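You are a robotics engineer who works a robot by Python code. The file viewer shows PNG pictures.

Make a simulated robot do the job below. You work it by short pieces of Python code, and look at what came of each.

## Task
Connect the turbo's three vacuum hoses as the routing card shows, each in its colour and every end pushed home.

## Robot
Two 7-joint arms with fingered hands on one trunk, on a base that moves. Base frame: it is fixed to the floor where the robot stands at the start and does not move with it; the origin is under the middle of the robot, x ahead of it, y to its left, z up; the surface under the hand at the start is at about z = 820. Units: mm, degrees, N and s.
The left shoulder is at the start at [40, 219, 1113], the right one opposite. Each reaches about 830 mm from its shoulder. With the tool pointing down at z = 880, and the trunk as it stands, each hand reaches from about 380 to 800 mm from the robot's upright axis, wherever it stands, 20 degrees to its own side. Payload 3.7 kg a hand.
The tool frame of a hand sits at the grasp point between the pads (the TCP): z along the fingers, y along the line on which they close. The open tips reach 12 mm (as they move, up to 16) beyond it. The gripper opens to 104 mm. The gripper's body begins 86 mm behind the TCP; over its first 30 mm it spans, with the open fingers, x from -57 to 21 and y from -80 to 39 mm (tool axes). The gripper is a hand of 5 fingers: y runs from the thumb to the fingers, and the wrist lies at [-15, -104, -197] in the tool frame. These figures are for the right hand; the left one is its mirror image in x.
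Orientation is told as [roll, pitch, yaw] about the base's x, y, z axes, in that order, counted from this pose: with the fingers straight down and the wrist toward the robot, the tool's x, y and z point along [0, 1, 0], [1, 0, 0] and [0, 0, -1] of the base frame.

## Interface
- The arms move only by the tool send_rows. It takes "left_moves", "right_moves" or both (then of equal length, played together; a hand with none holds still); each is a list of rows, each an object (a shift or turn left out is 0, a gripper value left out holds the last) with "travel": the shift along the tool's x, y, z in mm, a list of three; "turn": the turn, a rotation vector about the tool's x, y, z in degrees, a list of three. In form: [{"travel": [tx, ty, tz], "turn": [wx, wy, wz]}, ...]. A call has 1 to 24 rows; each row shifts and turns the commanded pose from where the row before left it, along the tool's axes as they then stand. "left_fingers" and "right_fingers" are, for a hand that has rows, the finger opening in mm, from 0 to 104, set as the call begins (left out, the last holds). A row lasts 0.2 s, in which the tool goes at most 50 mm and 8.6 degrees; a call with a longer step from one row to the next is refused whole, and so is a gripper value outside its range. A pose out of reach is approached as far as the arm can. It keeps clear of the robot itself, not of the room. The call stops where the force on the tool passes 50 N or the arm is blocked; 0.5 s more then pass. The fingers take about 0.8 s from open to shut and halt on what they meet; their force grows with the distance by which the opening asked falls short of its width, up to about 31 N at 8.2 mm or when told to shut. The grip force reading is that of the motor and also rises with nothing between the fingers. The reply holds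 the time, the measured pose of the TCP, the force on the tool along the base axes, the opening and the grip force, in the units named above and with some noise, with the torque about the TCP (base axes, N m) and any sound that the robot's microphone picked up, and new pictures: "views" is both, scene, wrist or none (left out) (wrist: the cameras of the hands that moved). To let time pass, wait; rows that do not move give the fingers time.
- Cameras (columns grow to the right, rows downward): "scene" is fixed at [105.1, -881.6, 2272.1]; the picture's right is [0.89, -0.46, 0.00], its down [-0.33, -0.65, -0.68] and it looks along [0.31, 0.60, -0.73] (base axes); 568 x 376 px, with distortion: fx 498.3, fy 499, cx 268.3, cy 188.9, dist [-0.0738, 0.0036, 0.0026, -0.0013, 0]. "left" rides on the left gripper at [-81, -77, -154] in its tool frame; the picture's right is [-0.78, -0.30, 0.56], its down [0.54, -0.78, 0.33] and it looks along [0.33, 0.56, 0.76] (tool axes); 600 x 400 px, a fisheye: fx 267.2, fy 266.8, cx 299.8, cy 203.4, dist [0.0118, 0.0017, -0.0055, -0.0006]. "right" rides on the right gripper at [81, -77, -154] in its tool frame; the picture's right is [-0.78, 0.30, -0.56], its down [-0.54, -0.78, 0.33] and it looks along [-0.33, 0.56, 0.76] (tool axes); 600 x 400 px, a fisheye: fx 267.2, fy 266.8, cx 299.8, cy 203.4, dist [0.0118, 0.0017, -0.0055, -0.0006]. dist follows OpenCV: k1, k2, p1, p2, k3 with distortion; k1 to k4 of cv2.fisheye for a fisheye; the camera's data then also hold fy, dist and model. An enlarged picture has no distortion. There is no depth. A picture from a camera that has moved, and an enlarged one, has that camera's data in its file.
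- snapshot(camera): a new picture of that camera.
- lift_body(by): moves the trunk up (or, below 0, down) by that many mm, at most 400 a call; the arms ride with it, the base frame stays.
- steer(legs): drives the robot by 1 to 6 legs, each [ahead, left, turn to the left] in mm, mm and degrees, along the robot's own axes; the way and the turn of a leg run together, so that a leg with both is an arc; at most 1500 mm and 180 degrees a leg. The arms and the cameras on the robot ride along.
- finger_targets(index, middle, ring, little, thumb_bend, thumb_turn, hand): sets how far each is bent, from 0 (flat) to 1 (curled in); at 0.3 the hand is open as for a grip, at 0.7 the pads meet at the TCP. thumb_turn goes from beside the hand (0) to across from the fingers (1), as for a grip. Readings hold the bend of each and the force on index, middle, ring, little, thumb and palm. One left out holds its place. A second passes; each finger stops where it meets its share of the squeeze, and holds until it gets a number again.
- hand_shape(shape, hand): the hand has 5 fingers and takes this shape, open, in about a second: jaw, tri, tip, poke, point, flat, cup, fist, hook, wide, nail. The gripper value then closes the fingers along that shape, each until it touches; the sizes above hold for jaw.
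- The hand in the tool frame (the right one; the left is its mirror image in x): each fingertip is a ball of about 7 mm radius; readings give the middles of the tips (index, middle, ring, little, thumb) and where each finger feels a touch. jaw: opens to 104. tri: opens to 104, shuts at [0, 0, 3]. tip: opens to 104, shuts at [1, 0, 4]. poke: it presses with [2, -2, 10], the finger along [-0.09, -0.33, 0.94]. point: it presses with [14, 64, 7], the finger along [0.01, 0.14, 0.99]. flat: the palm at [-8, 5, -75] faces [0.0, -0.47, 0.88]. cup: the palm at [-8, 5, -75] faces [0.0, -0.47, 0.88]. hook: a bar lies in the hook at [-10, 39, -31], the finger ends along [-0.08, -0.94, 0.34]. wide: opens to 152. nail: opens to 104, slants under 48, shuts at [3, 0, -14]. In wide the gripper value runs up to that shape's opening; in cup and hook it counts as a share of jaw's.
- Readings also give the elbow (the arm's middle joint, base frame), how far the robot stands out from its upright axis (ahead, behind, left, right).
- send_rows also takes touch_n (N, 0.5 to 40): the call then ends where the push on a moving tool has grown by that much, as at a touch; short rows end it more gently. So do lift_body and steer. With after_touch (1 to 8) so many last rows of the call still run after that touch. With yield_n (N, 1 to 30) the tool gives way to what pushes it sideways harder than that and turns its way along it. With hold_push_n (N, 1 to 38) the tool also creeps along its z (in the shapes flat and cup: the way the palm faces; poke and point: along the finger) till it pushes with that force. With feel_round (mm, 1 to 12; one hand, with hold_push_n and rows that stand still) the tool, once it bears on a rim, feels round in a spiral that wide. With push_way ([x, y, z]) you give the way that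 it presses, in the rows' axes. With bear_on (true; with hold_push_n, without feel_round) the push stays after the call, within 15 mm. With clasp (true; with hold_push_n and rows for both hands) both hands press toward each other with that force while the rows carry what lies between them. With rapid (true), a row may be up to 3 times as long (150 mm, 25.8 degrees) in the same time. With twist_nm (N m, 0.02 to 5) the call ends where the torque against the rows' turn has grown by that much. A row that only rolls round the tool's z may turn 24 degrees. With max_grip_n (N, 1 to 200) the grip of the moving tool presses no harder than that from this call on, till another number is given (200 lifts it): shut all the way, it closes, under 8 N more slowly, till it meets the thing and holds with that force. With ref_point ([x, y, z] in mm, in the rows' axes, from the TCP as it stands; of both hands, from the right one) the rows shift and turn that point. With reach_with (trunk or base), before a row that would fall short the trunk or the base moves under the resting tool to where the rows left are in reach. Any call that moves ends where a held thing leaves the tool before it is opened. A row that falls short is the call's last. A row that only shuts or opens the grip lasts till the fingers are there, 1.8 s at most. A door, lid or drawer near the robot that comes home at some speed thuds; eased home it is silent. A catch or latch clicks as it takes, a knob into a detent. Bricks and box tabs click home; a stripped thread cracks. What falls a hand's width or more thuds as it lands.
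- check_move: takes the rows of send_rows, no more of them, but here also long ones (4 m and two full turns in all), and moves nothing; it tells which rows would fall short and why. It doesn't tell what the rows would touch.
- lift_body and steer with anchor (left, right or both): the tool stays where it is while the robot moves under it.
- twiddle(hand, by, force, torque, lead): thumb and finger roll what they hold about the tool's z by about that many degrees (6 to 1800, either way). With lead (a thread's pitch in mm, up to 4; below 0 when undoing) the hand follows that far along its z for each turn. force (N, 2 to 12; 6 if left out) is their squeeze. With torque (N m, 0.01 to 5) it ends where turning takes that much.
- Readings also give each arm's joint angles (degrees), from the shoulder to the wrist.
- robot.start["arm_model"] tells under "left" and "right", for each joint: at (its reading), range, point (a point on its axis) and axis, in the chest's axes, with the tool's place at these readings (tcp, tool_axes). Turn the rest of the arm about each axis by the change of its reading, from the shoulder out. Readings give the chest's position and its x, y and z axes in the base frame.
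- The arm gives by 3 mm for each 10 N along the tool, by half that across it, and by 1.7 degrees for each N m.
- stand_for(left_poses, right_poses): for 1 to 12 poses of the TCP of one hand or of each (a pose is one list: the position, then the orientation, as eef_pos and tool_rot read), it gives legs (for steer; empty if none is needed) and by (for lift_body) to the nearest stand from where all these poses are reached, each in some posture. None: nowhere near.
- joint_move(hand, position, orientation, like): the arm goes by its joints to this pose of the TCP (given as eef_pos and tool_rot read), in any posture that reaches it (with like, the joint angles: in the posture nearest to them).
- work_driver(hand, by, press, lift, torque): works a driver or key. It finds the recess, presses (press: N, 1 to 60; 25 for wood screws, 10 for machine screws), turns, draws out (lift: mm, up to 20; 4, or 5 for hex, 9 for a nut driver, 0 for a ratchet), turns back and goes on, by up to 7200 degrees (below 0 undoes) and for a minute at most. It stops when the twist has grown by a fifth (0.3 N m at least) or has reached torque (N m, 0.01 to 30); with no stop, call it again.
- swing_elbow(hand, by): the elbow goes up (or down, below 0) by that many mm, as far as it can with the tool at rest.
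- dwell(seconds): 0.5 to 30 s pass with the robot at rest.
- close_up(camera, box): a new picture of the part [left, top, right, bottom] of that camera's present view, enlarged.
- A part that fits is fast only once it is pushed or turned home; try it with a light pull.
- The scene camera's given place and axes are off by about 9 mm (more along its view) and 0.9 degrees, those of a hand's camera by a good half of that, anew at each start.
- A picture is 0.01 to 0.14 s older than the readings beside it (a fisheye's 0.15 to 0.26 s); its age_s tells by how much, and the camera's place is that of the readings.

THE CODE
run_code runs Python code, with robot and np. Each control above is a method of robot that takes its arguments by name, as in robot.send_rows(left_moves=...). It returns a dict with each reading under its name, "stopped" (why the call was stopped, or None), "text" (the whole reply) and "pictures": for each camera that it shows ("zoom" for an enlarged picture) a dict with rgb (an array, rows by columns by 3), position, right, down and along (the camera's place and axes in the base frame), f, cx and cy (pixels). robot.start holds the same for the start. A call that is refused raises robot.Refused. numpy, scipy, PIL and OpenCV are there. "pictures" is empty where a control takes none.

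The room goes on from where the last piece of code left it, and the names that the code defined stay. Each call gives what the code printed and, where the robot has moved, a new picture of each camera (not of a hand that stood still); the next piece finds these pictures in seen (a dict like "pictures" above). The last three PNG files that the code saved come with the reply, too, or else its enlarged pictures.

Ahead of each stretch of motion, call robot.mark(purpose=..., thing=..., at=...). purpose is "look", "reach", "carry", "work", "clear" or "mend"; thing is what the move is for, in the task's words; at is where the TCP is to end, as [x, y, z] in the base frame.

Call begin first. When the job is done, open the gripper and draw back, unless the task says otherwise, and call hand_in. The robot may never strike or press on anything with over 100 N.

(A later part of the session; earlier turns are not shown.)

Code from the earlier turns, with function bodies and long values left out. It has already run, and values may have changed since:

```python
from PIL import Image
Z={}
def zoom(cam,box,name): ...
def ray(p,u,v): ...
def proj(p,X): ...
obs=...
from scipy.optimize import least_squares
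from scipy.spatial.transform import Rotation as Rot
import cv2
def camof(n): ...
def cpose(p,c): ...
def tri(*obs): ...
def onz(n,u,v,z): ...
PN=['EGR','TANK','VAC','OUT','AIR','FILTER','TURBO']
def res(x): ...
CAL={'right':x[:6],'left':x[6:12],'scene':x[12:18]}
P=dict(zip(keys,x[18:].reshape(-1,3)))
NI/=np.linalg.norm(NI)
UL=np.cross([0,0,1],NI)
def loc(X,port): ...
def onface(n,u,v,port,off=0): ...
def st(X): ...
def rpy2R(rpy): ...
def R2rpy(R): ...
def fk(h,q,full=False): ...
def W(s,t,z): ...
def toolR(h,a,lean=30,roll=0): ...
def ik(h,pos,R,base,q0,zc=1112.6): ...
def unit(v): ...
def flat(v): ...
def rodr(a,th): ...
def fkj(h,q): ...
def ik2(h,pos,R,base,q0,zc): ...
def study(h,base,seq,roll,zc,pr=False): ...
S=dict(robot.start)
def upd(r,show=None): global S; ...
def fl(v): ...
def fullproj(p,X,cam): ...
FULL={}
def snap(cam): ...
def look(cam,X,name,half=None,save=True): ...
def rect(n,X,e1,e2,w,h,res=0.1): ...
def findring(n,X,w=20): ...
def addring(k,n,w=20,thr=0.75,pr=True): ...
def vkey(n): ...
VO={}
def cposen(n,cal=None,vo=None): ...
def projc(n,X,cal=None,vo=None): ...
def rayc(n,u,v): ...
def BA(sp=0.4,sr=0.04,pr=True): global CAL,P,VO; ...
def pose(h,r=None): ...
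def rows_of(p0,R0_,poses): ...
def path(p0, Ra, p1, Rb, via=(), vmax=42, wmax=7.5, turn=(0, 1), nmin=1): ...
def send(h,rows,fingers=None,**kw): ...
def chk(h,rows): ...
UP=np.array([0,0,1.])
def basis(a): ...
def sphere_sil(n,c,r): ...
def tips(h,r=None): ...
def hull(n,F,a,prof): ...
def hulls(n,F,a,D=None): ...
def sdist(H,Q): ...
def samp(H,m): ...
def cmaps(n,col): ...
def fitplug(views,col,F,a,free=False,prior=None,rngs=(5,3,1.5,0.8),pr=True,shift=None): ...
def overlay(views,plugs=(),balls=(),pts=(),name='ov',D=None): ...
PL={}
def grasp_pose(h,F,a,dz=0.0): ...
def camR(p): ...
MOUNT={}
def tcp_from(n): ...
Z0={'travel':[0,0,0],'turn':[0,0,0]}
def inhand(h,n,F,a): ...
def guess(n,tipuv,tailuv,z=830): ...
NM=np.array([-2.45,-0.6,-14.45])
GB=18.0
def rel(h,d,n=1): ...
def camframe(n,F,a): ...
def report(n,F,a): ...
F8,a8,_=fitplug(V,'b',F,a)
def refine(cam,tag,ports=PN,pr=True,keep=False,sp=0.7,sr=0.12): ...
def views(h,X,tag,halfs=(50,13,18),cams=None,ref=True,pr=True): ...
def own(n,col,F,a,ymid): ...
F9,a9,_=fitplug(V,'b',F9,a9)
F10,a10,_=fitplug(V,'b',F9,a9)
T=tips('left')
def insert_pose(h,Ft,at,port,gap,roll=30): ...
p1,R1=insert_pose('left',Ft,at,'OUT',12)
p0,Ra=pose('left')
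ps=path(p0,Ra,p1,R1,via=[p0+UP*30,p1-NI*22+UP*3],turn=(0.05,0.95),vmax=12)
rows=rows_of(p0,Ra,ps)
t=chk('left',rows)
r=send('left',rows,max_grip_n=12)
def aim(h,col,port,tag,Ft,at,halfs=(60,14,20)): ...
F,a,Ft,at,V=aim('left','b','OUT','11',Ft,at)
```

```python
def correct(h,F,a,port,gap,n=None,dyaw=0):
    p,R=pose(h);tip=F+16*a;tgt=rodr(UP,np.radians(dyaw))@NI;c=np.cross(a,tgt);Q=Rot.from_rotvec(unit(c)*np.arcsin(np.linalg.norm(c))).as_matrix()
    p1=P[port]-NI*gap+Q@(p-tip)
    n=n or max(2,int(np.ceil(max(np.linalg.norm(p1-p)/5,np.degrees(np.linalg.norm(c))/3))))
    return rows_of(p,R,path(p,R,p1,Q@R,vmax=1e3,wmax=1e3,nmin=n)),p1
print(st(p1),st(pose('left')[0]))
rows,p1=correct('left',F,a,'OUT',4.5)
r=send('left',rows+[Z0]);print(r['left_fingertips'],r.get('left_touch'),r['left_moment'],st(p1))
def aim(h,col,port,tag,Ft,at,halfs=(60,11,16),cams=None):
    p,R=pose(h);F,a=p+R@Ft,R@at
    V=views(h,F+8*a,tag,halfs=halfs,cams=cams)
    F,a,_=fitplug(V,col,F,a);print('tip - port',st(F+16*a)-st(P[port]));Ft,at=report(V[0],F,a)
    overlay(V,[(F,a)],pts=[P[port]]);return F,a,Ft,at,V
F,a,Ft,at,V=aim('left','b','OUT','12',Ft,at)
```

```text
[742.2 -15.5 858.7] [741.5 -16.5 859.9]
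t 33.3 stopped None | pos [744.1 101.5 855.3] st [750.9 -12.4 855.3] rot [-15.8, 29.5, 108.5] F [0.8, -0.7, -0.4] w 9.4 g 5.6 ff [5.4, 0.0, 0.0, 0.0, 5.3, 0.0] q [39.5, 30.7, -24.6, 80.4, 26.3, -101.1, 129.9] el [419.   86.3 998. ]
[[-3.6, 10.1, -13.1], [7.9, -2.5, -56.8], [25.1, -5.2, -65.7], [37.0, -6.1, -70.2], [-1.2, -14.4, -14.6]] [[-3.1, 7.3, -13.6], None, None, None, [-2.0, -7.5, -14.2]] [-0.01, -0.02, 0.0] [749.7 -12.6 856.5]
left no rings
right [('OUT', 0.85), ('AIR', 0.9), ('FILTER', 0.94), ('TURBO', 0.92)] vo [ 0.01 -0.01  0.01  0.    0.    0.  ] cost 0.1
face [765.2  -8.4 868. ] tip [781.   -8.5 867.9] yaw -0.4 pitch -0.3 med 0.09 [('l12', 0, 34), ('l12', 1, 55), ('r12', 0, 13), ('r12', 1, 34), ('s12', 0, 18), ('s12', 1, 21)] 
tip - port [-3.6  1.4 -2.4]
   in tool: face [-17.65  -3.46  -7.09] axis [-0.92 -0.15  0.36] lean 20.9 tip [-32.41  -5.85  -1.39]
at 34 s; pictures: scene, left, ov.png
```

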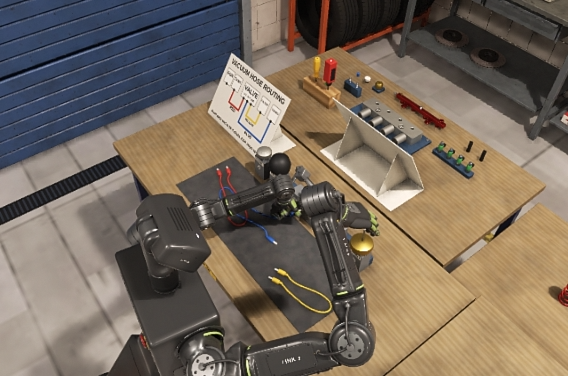

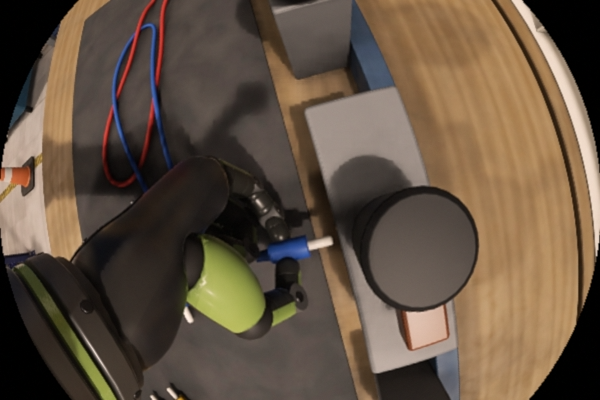

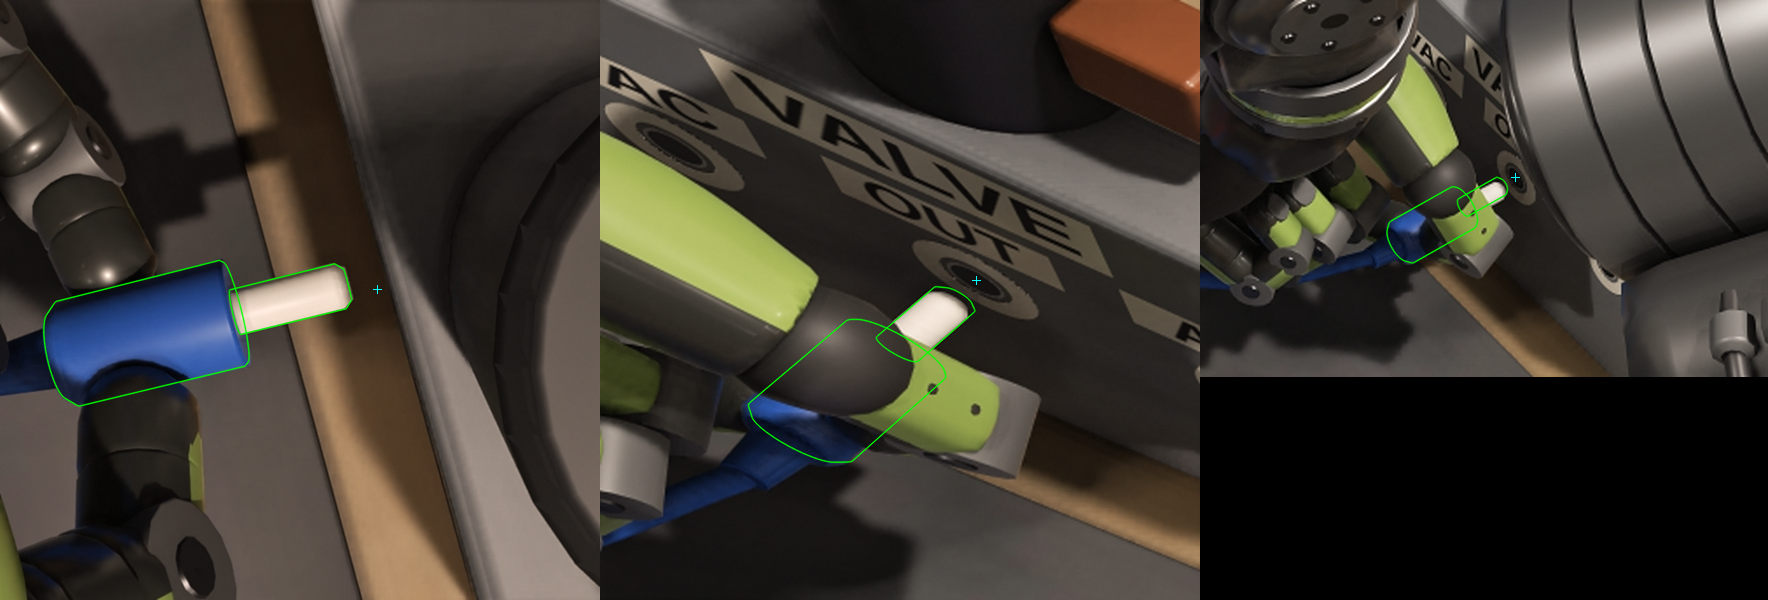

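```python
def push_rows(h,d_t,d_z,dist,step=2.5):
    n=int(np.ceil((dist-1)/step))
    return rel(h,NI*1.0+UL*d_t+UP*d_z)+rel(h,NI*(dist-1),n)
def status(h):
    r=S;print('F st',st(r[h+'_force']),'M',r[h+'_moment'],r[h+'_fingertips'][0],r[h+'_fingertips'][4],r.get(h+'_touch'),[l for l in r['text'].split('\n') if 'sound' in l or 'click' in l or 'felt' in l or 'hear' in l])
robot.mark(purpose='work',thing='push blue hose end into VALVE OUT',at=fl(pose('left')[0]+NI*20))
r=send('left',push_rows('left',-1.1,2.1,21),touch_n=4);status('left')
F,a,Ft2,at2,V=aim('left','b','OUT','13',Ft,at)
```

```text
t 35.7 stopped stopped in row 7 (left hand): the force on the tool changed by as much as was asked; the commanded pose now lies on the row's line, as far along as the tool got | pos [756.4 101.7 858.4] st [763.1 -14.1 858.4] rot [-16.0, 29.4, 108.2] F [2.0, 0.7, -0.4] w 8.7 g 9.4 ff [8.8, 0.0, 0.0, 0.0, 7.9, 0.1] q [41.6, 29.6, -25.0, 77.0, 25.7, -100.2, 128.7] el [ 425.1   75.6 1003.6]
F st [ 2.1  0.4 -0.4] M [0.01, 0.02, -0.01] [-3.6, 10.1, -13.1] [-1.2, -14.4, -14.6] [[-3.2, 7.4, -13.2], None, None, None, [-3.0, -8.3, -15.3]] []
left no rings
right [('AIR', 0.89), ('FILTER', 0.94), ('TURBO', 0.92)] vo [ 0.03  0.27  0.14 -0.11  0.04 -0.04] cost 0.6
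face [777.   -8.6 879.6] tip [791.9  -7.4 884.8] yaw 4.5 pitch 19.1 med 0.21 [('l13', 0, 40), ('l13', 1, 7), ('r13', 0, 23), ('r13', 1, 8), ('s13', 0, 8), ('s13', 1, 5)] 
tip - port [ 7.3  2.5 14.5]
   in tool: face [-20.44  -7.49 -14.98] axis [-0.97 -0.23  0.02] lean 1.3 tip [-35.99 -11.25 -14.61]
at 36 s; pictures: scene, left, ov.png
```

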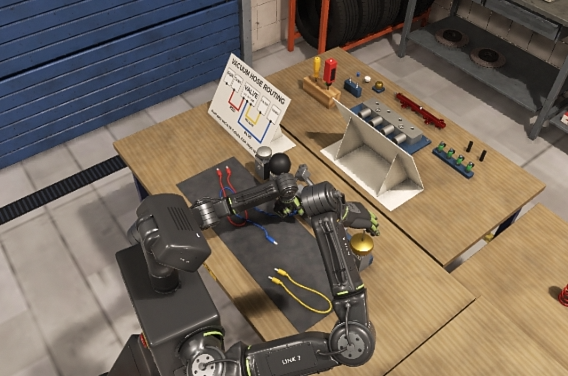

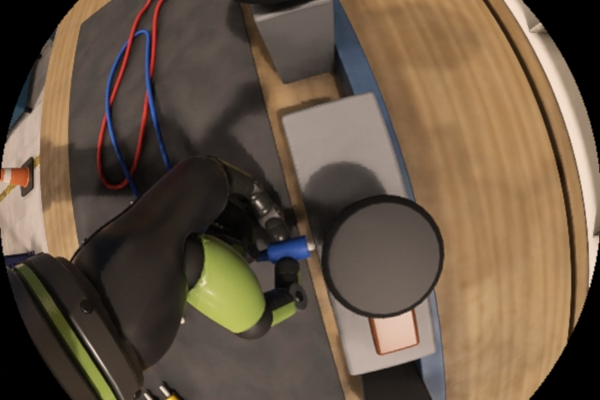

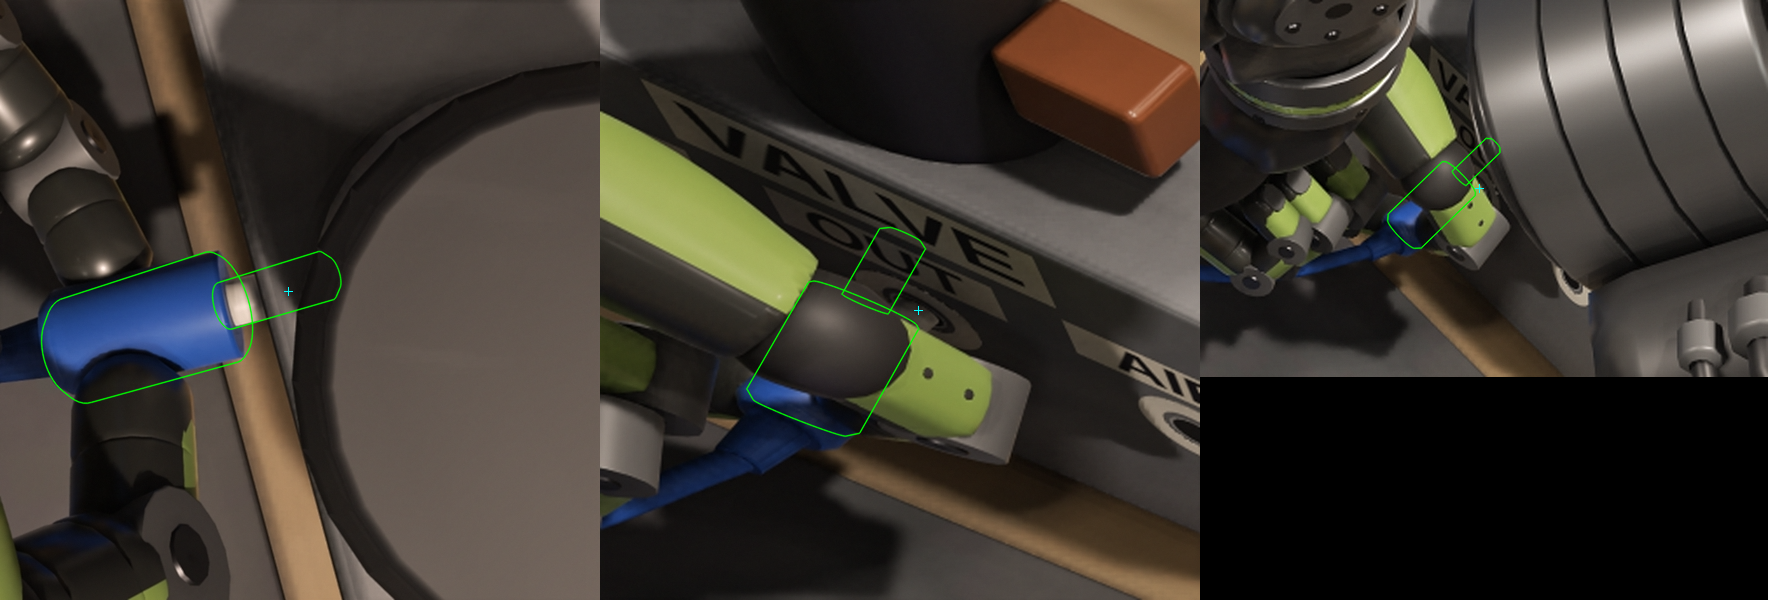

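```python
r=send('left',[Z0]+rel('left',NI*13,9),touch_n=16,max_grip_n=24);status('left');print(r['text'])
V=views('left',P['OUT']-12*NI,'14',halfs=(60,11,16),ref=False)
overlay(V,[(P['OUT'],NI)],pts=[P['OUT']])
```

```text
t 38.1 stopped None | pos [762.4 103.3 857.1] st [769.2 -13.4 857.1] rot [-15.5, 29.4, 108.6] F [-11.8, -1.8, -0.3] w 7.9 g 24.1 ff [21.8, 0.0, 0.1, 0.0, 22.2, 0.1] q [43.4, 28.5, -25.5, 73.2, 25.2, -99.0, 127.6] el [ 432.7   73.  1006.4]
F st [-11.9   0.   -0.3] M [0.03, -0.16, 0.06] [-3.0, 9.7, -13.9] [0.3, -13.2, -16.3] [[-2.7, 7.2, -14.6], None, None, None, [-2.3, -8.1, -14.0]] []
time_s: 38.1
left_eef_pos: [762.4, 103.3, 857.1]
left_tool_rot: [-15.5, 29.4, 108.6]
left_force: [-11.8, -1.8, -0.3]
left_moment: [0.03, -0.16, 0.06]
left_width: 7.9
left_grasp_force: 24.1
left_shape: nail
left_bend: [0.75, 1.0, 1.0, 1.0, 0.5, 1.0]
left_finger forces: [21.8, 0.0, 0.1, 0.0, 22.2, 0.1]
left_fingertips: [[-3.0, 9.7, -13.9], [8.4, -3.2, -58.6], [25.2, -3.9, -65.5], [36.9, -5.7, -71.5], [0.3, -13.2, -16.3]]
left_touch: [[-2.7, 7.2, -14.6], -, -, -, [-2.3, -8.1, -14.0]]
left_joint angles: [43.4, 28.5, -25.5, 73.2, 25.2, -99.0, 127.6]
left_elbow: [416.6, 137.7, 1006.4]
right_eef_pos: [626.6, -324.7, 1307.3]
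right_tool_rot: [-0.1, 0.1, 0.0]
right_force: [0.5, 0.0, -0.6]
right_moment: [0.06, -0.01, -0.02]
right_width: 103.6
right_grasp_force: 0.1
right_shape: jaw
right_bend: [0.3, 0.3, 0.3, 0.3, 0.3, 0.97]
right_finger forces: [0.1, 0.1, 0.1, 0.0, 0.1, 0.0]
right_fingertips: [[5.8, 58.0, 3.3], [-10.3, 59.3, 3.6], [-28.3, 58.8, -0.2], [-42.8, 57.7, -19.2], [0.1, -59.1, 2.5]]
right_joint angles: [112.4, 25.2, -58.9, 93.4, 77.1, -115.0, 61.7]
right_elbow: [477.8, -565.9, 1320.9]
left joints allow a turn about the tool's z of: [200.0, -60.0]
trunk travel left (down, up): [-438.0, 34.0]
robot x, y, heading: [167.0, -226.7, 0.3]
stands out: [606.0, 317.0, 436.0, 414.0]
chest position: [169.9, -226.9, 1201.0]
chest axes: [[1.0, 0.0004, -0.0005], [-0.0004, 1.0, -0.0003], [0.0005, 0.0003, 1.0]]
at 38 s; pictures: scene, left, ov.png
```

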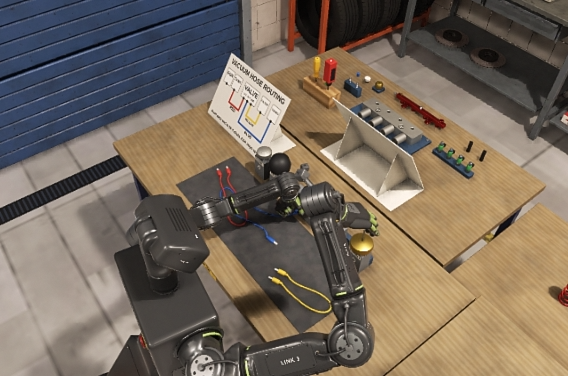

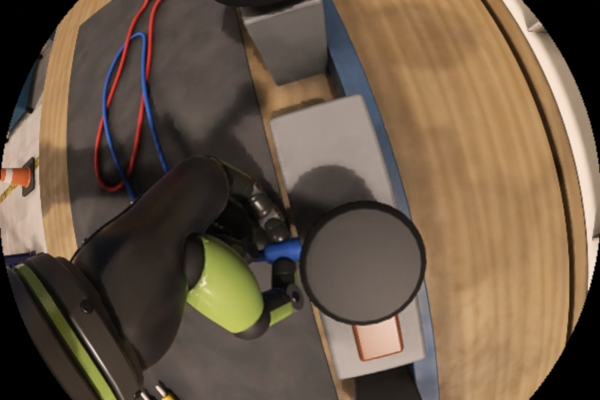

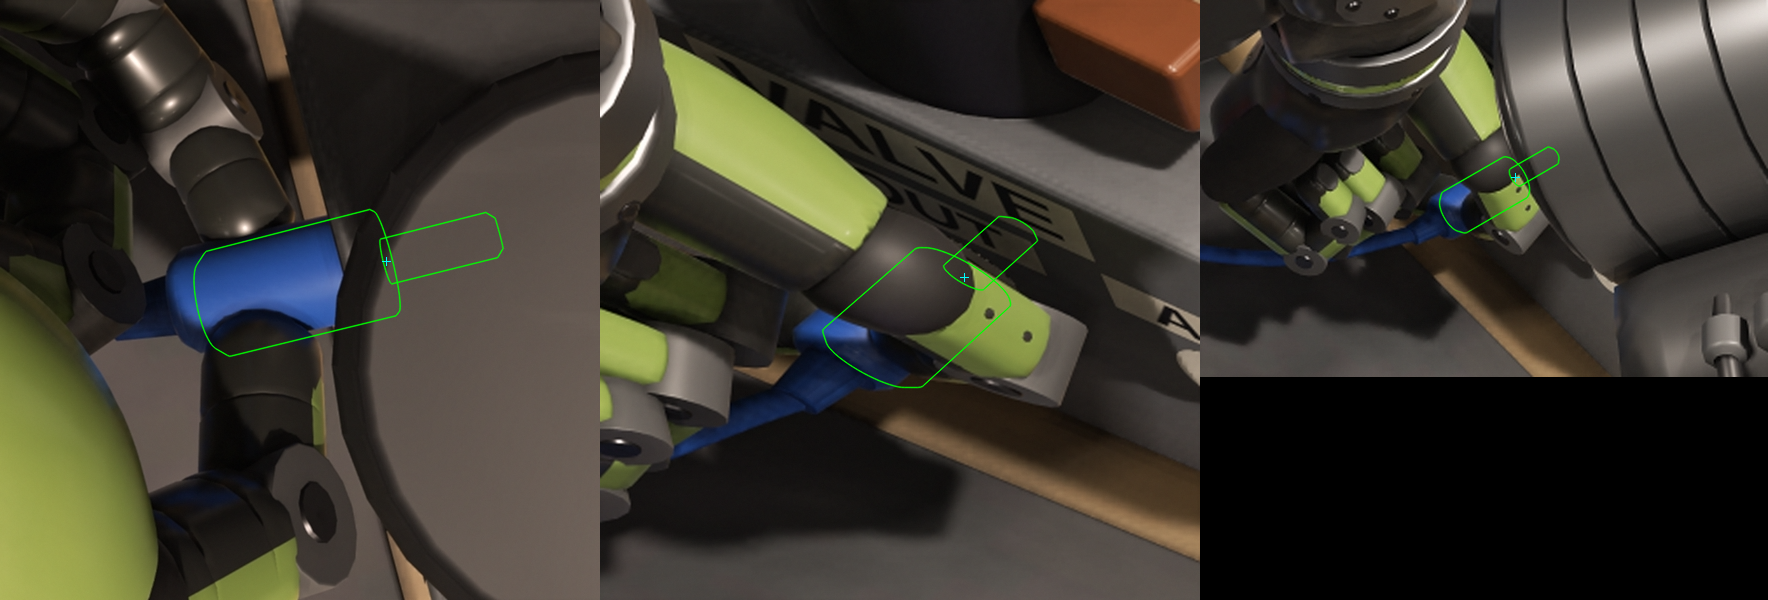

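```python
r=send('left',rel('left',NI*6,4),touch_n=12);status('left');print(r['text'].split('chest axes')[1])
V=views('left',P['OUT']-12*NI,'15',halfs=(60,11,16),ref=False)
overlay(V,[(P['OUT'],NI)],pts=[P['OUT']])
```

```text
t 39.3 stopped None | pos [767.8 104.5 856.1] st [774.8 -13.1 856.1] rot [-15.6, 29.3, 108.8] F [-14.5, -2.1, 1.5] w 7.9 g 23.9 ff [21.9, 0.1, 0.0, 0.0, 23.0, 0.0] q [44.3, 28.0, -25.7, 71.5, 24.9, -98.5, 127.1] el [ 435.5   69.  1010.7]
F st [-14.7   0.1   1.5] M [0.02, -0.16, 0.09] [-3.0, 9.7, -13.9] [0.3, -13.2, -16.3] [[-3.2, 7.5, -14.1], None, None, None, [-1.2, -7.3, -15.2]] ['heard: snap']
: [[1.0, 0.0002, -0.0003], [-0.0002, 1.0, -0.0003], [0.0003, 0.0003, 1.0]]
heard: snap
at 39 s; pictures: scene, left, ov.png
```

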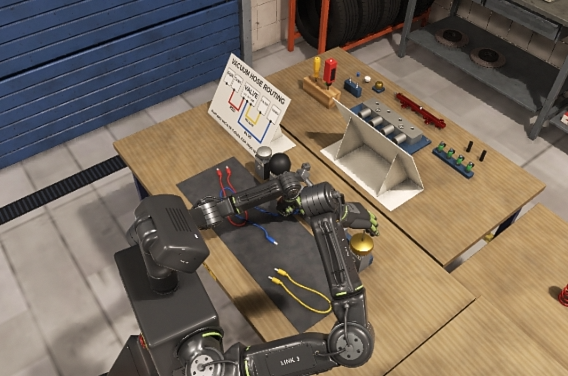

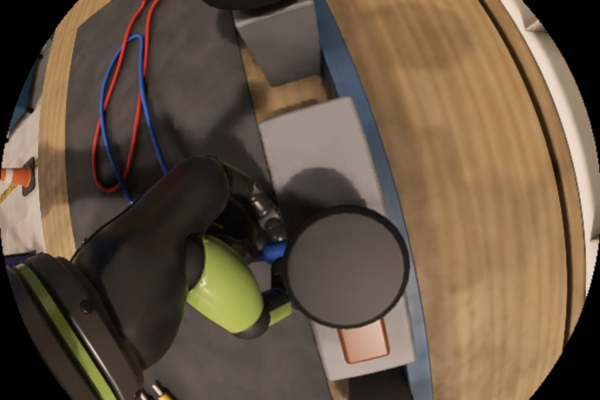

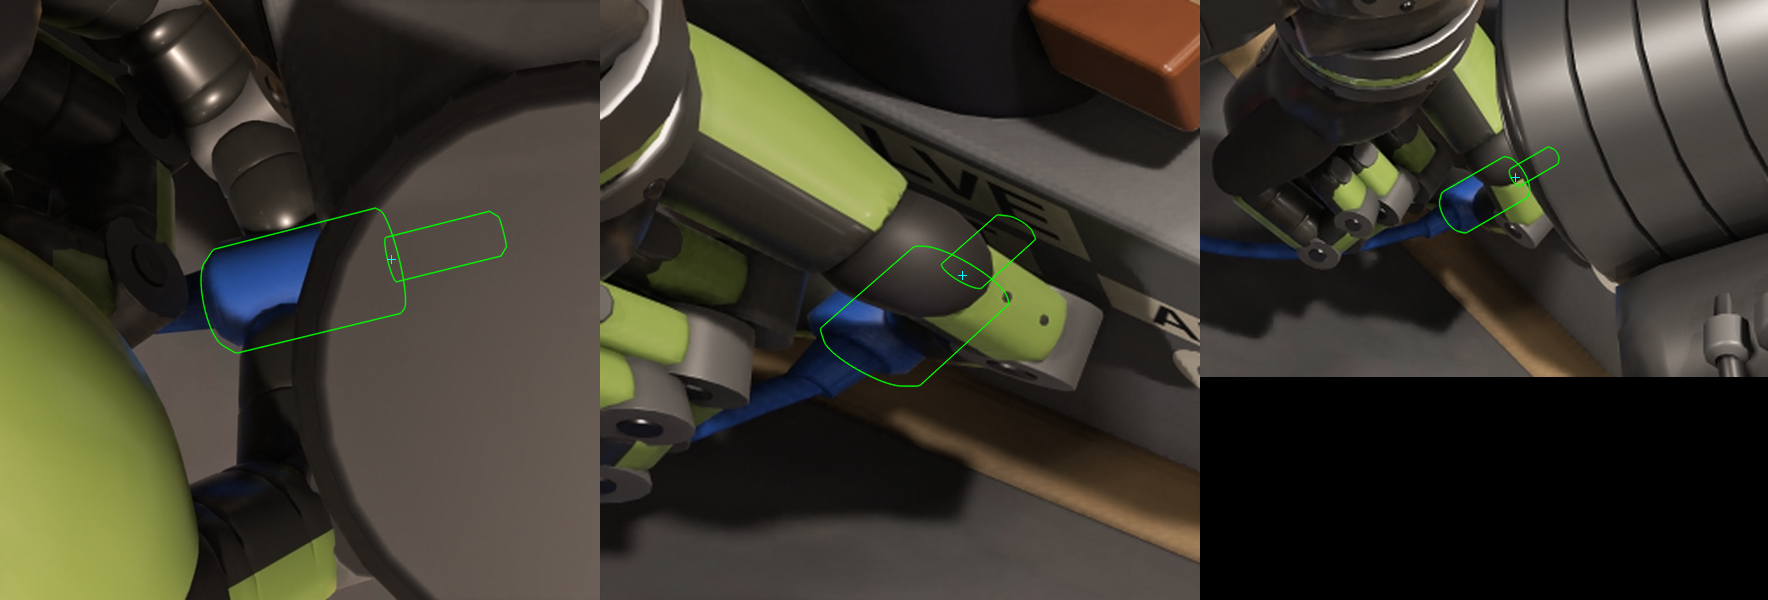

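```python
robot.mark(purpose='work',thing='light pull on blue hose end in VALVE OUT',at=fl(pose('left')[0]-NI*4))
r=send('left',rel('left',-NI*9,3)+[Z0,Z0]);status('left')
V=views('left',P['OUT']-12*NI,'16',halfs=(60,11,16),ref=False)
overlay(V,[(P['OUT'],NI)],pts=[P['OUT']])
```

```text
t 40.7 stopped None | pos [764.5 103.4 857.7] st [771.3 -13.6 857.7] rot [-15.9, 29.5, 108.4] F [1.8, 0.2, -0.9] w 7.4 g 10.8 ff [12.0, 0.0, 0.0, 0.0, 11.4, 0.1] q [43.2, 28.6, -25.2, 73.9, 25.1, -99.2, 127.6] el [ 432.    72.5 1007.2]
F st [ 1.8 -0.1 -0.9] M [-0.03, 0.03, -0.04] [-4.2, 10.2, -12.8] [-1.9, -13.2, -15.1] [[-4.3, 5.6, -12.6], None, None, None, [-2.8, -7.3, -13.6]] []
at 41 s; pictures: scene, ov.png
```

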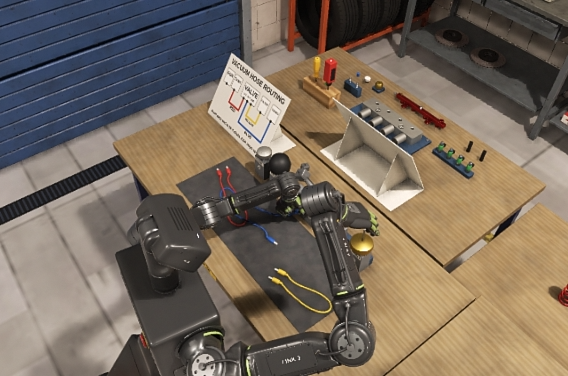

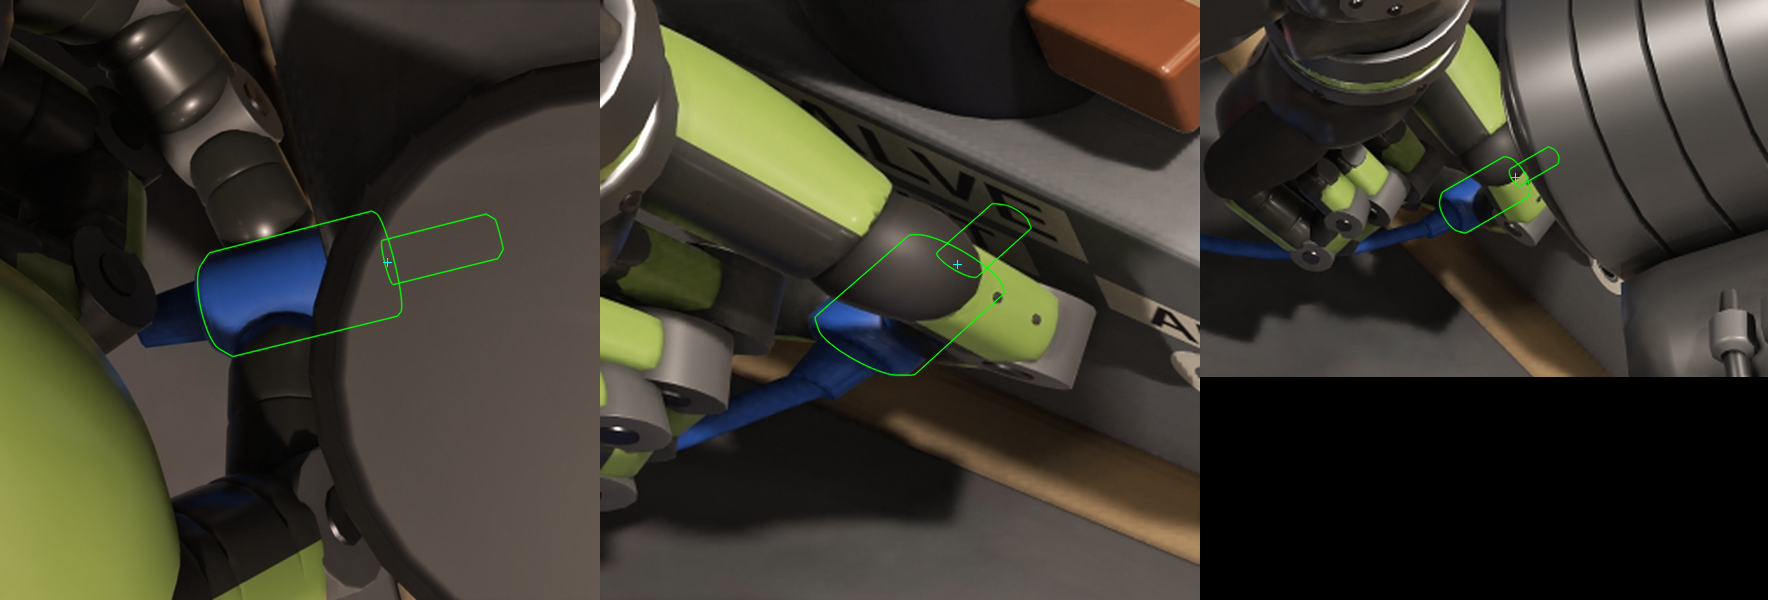

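```python
F2,a2=PL['b2']
look('right',F2,'r16b',half=16,save=False);look('scene',F2,'s16b',half=20,save=False)
refine('right','16')
F2,a2,_=fitplug(['r16b','s16b'],'b',F2,a2);PL['b2']=(F2,a2)
overlay(['r16b','s16b'],[(F2,a2)])
look('scene',W(660,120,830),'s16c',half=70);look('right',W(690,-60,830),'r16c',half=45)
```

```text
right [('AIR', 0.88), ('FILTER', 0.94), ('TURBO', 0.92)] vo [ 0.26  0.01 -0.02 -0.01  0.05  0.04] cost 0.3
face [627.8 -40.2 831.8] tip [631.2 -55.7 831.4] yaw -77.6 pitch -1.7 med 0.04 [('r16b', 0, 37), ('r16b', 1, 31), ('s16b', 0, 34), ('s16b', 1, 29)]
at 41 s; pictures: ov.png, s16c.png, r16c.png
```

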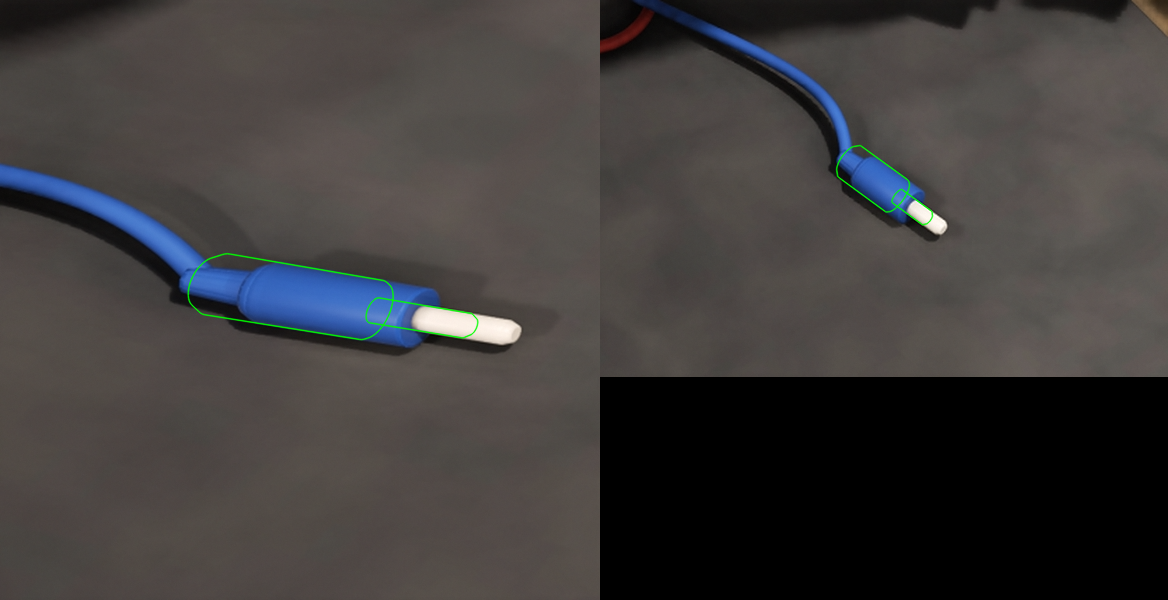

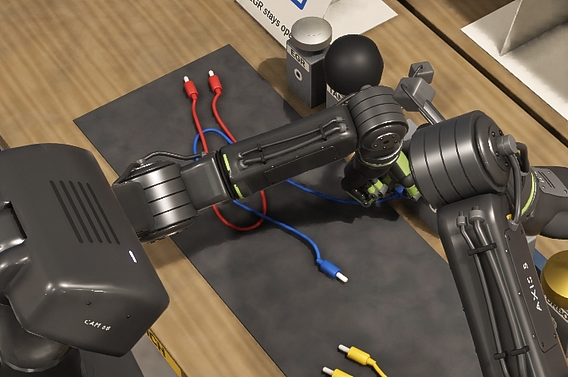

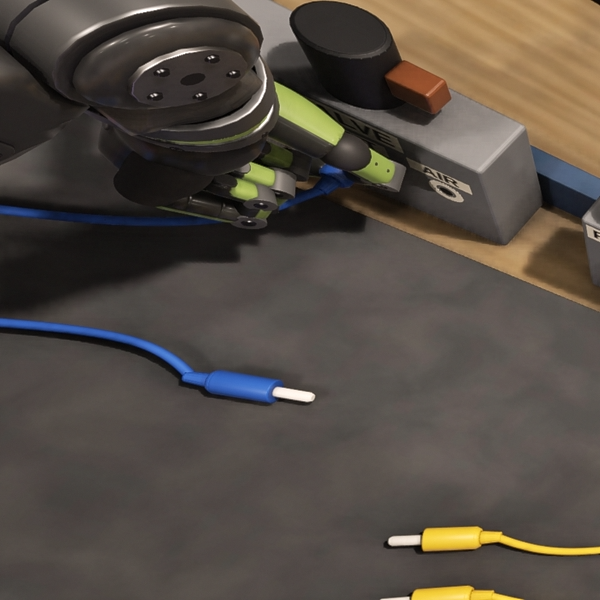

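```python
F2,a2=guess('r16b',(520,333),(185,283),830.7)
zprior=lambda f,b:[(f[2]-830.7)/0.4,b[2]/0.02]
F2,a2,_=fitplug(['r16b','s16b'],'b',F2,a2,prior=zprior);PL['b2']=(F2,a2)
bx,by,bh=S['robot x, y, heading'];base=(*st([bx,by,0])[:2],bh-8.716);print(base)
p,R=pose('left');print('lean now',np.degrees(np.arcsin(R[:,2]@NI)))
q=S['left_joint angles']
for roll in (0,10,20,30,40,50):
    R=rodr(UP,np.radians(7))@toolR('left',NI,25,-roll);pos=P['TURBO']-NI*21-R@NM
    qq,e,el,m=ik2('left',pos,R,base,q,1200);print(roll,qq.round(0),round(e,1),el,round(m))
for nm,o in {'idxPIP':[('r6',217,85),('s6',303,58)],'thMCP':[('r6',110,385),('s6',193,181)],'bulb':[('r6',30,290),('s6',198,135)]}.items():
    X,e=tri(*o);p6,R6=tcp_from('l6');print(nm,e,'tool',R6.T@(X-p6))
Image.fromarray(cv2.resize(Z['s6']['rgb'],None,fx=2,fy=2,interpolation=cv2.INTER_CUBIC)).save('a.png')
Image.fromarray(Z['r6']['rgb']).save('b.png')
```

```text
face [629.3 -47.5 831.8] tip [632.5 -63.  831.9] yaw -78.4 pitch 0.3 med 0.04 [('r16b', 0, 64), ('r16b', 1, 53), ('s16b', 0, 58), ('s16b', 1, 51)] 
(np.float64(130.9), np.float64(-249.4), -8.415999999999999)
lean now 20.470331070826944
0 [ 71. -23. -54.   2.   3. -89. 150.] 42.4 [ 456.7 -193.4 1093.8] 0
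10 [ 68. -17. -61.  21.  16. -92. 153.] 0.1 [ 461.7 -187.3 1097.5] 6
20 [ 59.  -9. -47.  42.   7. -95. 152.] 0.0 [ 461.9 -144.8 1054.5] 14
30 [ 54.  -5. -40.  53.   8. -94. 152.] 0.1 [ 454.9 -118.1 1027.9] 18
40 [ 49.  -2. -35.  61.  11. -90. 152.] 0.0 [ 444.8  -97.1 1006.4] 20
50 [ 44.   0. -30.  67.  15. -85. 151.] 0.0 [431.5 -81.7 987.1] 21
idxPIP [0.4, 0.4] tool [-26.94  31.24 -54.61]
thMCP [1.3, 1.3] tool [  6.31 -45.18 -47.39]
bulb [0.5, 0.5] tool [  7.21 -25.24 -60.51]
at 41 s; pictures: a.png, b.png
```

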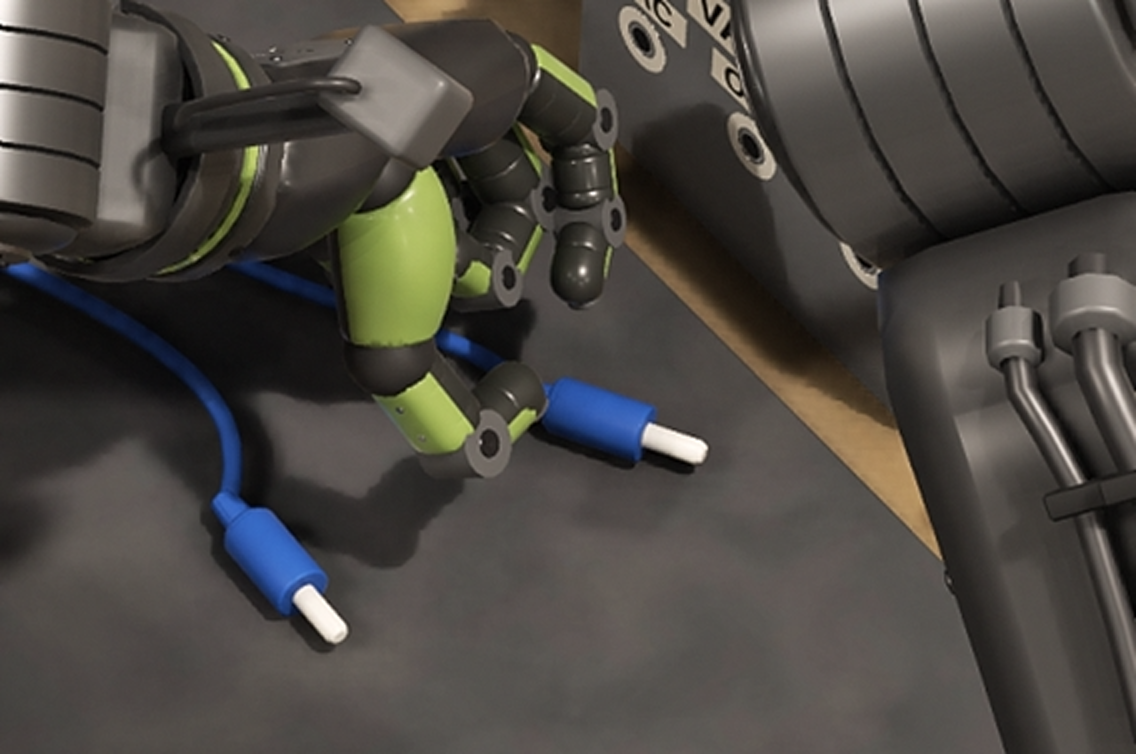

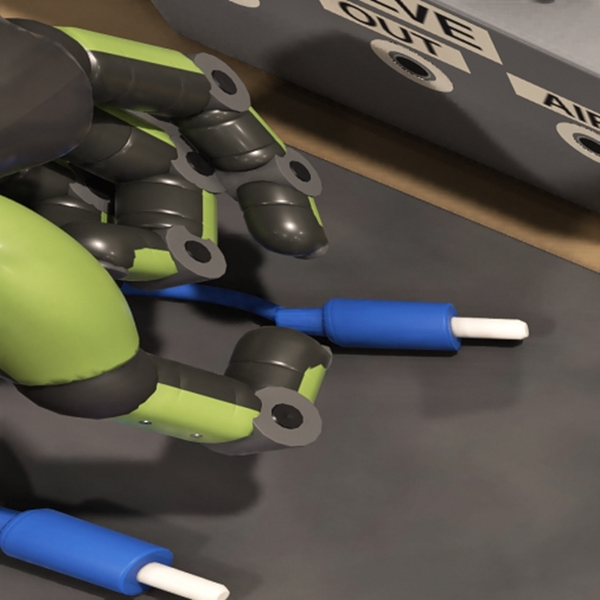

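```python
GB=22.0;LEAN=25
def nail_pose(h,F,a,lean=None,gb=None,roll=0):
    a=flat(a);R=toolR(h,a,lean or LEAN,roll);m=NM*np.array([1 if h=='left' else -1,1,1])
    return np.array([F[0],F[1],830.6])-(gb or GB)*a-R@m,R
pg,Rg=nail_pose('left',F2,a2);p0,Ra=pose('left');back=-Ra[:,2]
p1=pg+UP*28
ps=path(p0,Ra,p1,Rg,via=[p0+back*45,p1+UP*30],turn=(0.18,0.95),vmax=18)
rows=[Z0]+rows_of(p0,Ra,ps);print([st(q+Q@NM).tolist() for q,Q in ps]);t=chk('left',rows);assert 'every row is in reach' in t
robot.mark(purpose='clear',thing='blue hose end in VALVE OUT',at=fl(p0+back*20))
r=send('left',rows[:4],27,max_grip_n=12)
robot.mark(purpose='reach',thing='blue hose, second end',at=fl(pg))
r=send('left',rows[4:]);status('left')
V=views('left',F2+UP*10,'17',halfs=(55,15,20))
F2,a2,_=fitplug(V,'b',F2,a2);PL['b2']=(F2,a2)
T=tips('left');overlay(V,[(F2,a2)],[T[0],T[4]])
look('right',P['OUT']-15*NI,'r17o',half=12,save=False);look('left',P['OUT']-15*NI,'l17o',half=35,save=False);look('scene',P['OUT']-15*NI,'s17o',half=14,save=False)
Fo,ao,_=fitplug(['r17o','l17o'],'b',P['OUT'],NI,rngs=(2,1,0.8));print(st(Fo)-st(P['OUT']))
overlay(['r17o','l17o','s17o'],[(P['OUT'],NI)],name='ov2')
```

```text
[[765.8, -5.1, 875.5], [755.9, -2.3, 883.2], [744.4, -1.8, 887.6], [734.0, -2.4, 889.8], [722.6, -3.6, 891.0], [710.5, -5.4, 891.3], [698.0, -7.7, 890.6], [685.5, -10.2, 889.2], [673.2, -13.0, 887.0], [661.7, -15.7, 884.1], [651.1, -18.4, 880.7], [641.8, -20.9, 876.7], [634.3, -23.1, 872.2], [628.7, -24.7, 867.4], [626.0, -25.6, 863.5], [624.9, -26.0, 858.6]]
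17 rows: every row is in reach
left fingertips at the last pose, as now bent (base frame): [[632.0, 71.0, 858.0], [610.0, 95.0, 894.0], [603.0, 112.0, 894.0], [597.0, 123.0, 893.0], [609.0, 65.0, 859.0]]
t 42.6 stopped None | pos [737.9 104.  875.4] st [745.1  -9.  875.4] rot [-17.8, 28.5, 103.2] F [1.3, 0.2, -1.0] w 27.3 g 0.1 ff [0.0, 0.1, 0.1, 0.1, 0.1, 0.1] q [38.8, 32.5, -23.8, 84.7, 26.6, -102.1, 126.4] el [ 412.3   92.9 1002.6]
t 45.7 stopped None | pos [623.1  65.  844.1] st [625.8 -30.2 844.1] rot [-25.1, 0.0, 20.5] F [0.9, -0.2, 0.4] w 27.3 g 0.0 ff [0.0, 0.0, 0.0, 0.1, 0.0, 0.0] q [6.5, 64.3, -28.1, 115.9, 32.7, -46.5, 75.6] el [ 280.7  233.9 1059.6]
F st [ 0.9 -0.3  0.4] M [-0.01, 0.01, 0.0] [-1.3, 21.1, -13.9] [-1.9, -22.4, -14.5] None []
left [('EGR', 0.94), ('TANK', 0.92), ('VAC', 0.91), ('AIR', 0.91), ('FILTER', 0.92), ('TURBO', 0.91)] vo [ 0.39  0.03 -1.25  0.01 -0.24  0.16] cost 3.2
right [('TANK', 0.91), ('VAC', 0.92), ('AIR', 0.92), ('FILTER', 0.93), ('TURBO', 0.91)] vo [ 0.46  0.07 -0.12  0.01  0.01  0.03] cost 0.5
face [629.7 -47.3 831. ] tip [633.  -62.8 831.1] yaw -78.0 pitch 0.6 med 0.04 [('l17', 0, 53), ('l17', 1, 57), ('r17', 0, 64), ('r17', 1, 53), ('s17', 0, 56), ('s17', 1, 51)] 
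face [784.8  -9.8 870.5] tip [800.7  -9.9 870.6] yaw -0.3 pitch 0.3 med 0.06 [('r17o', 0, 53), ('r17o', 1, 17), ('l17o', 0, 60), ('l17o', 1, 2)] 
[0.  0.1 0.2]
at 46 s; pictures: scene, left, ov.png, ov2.png
```

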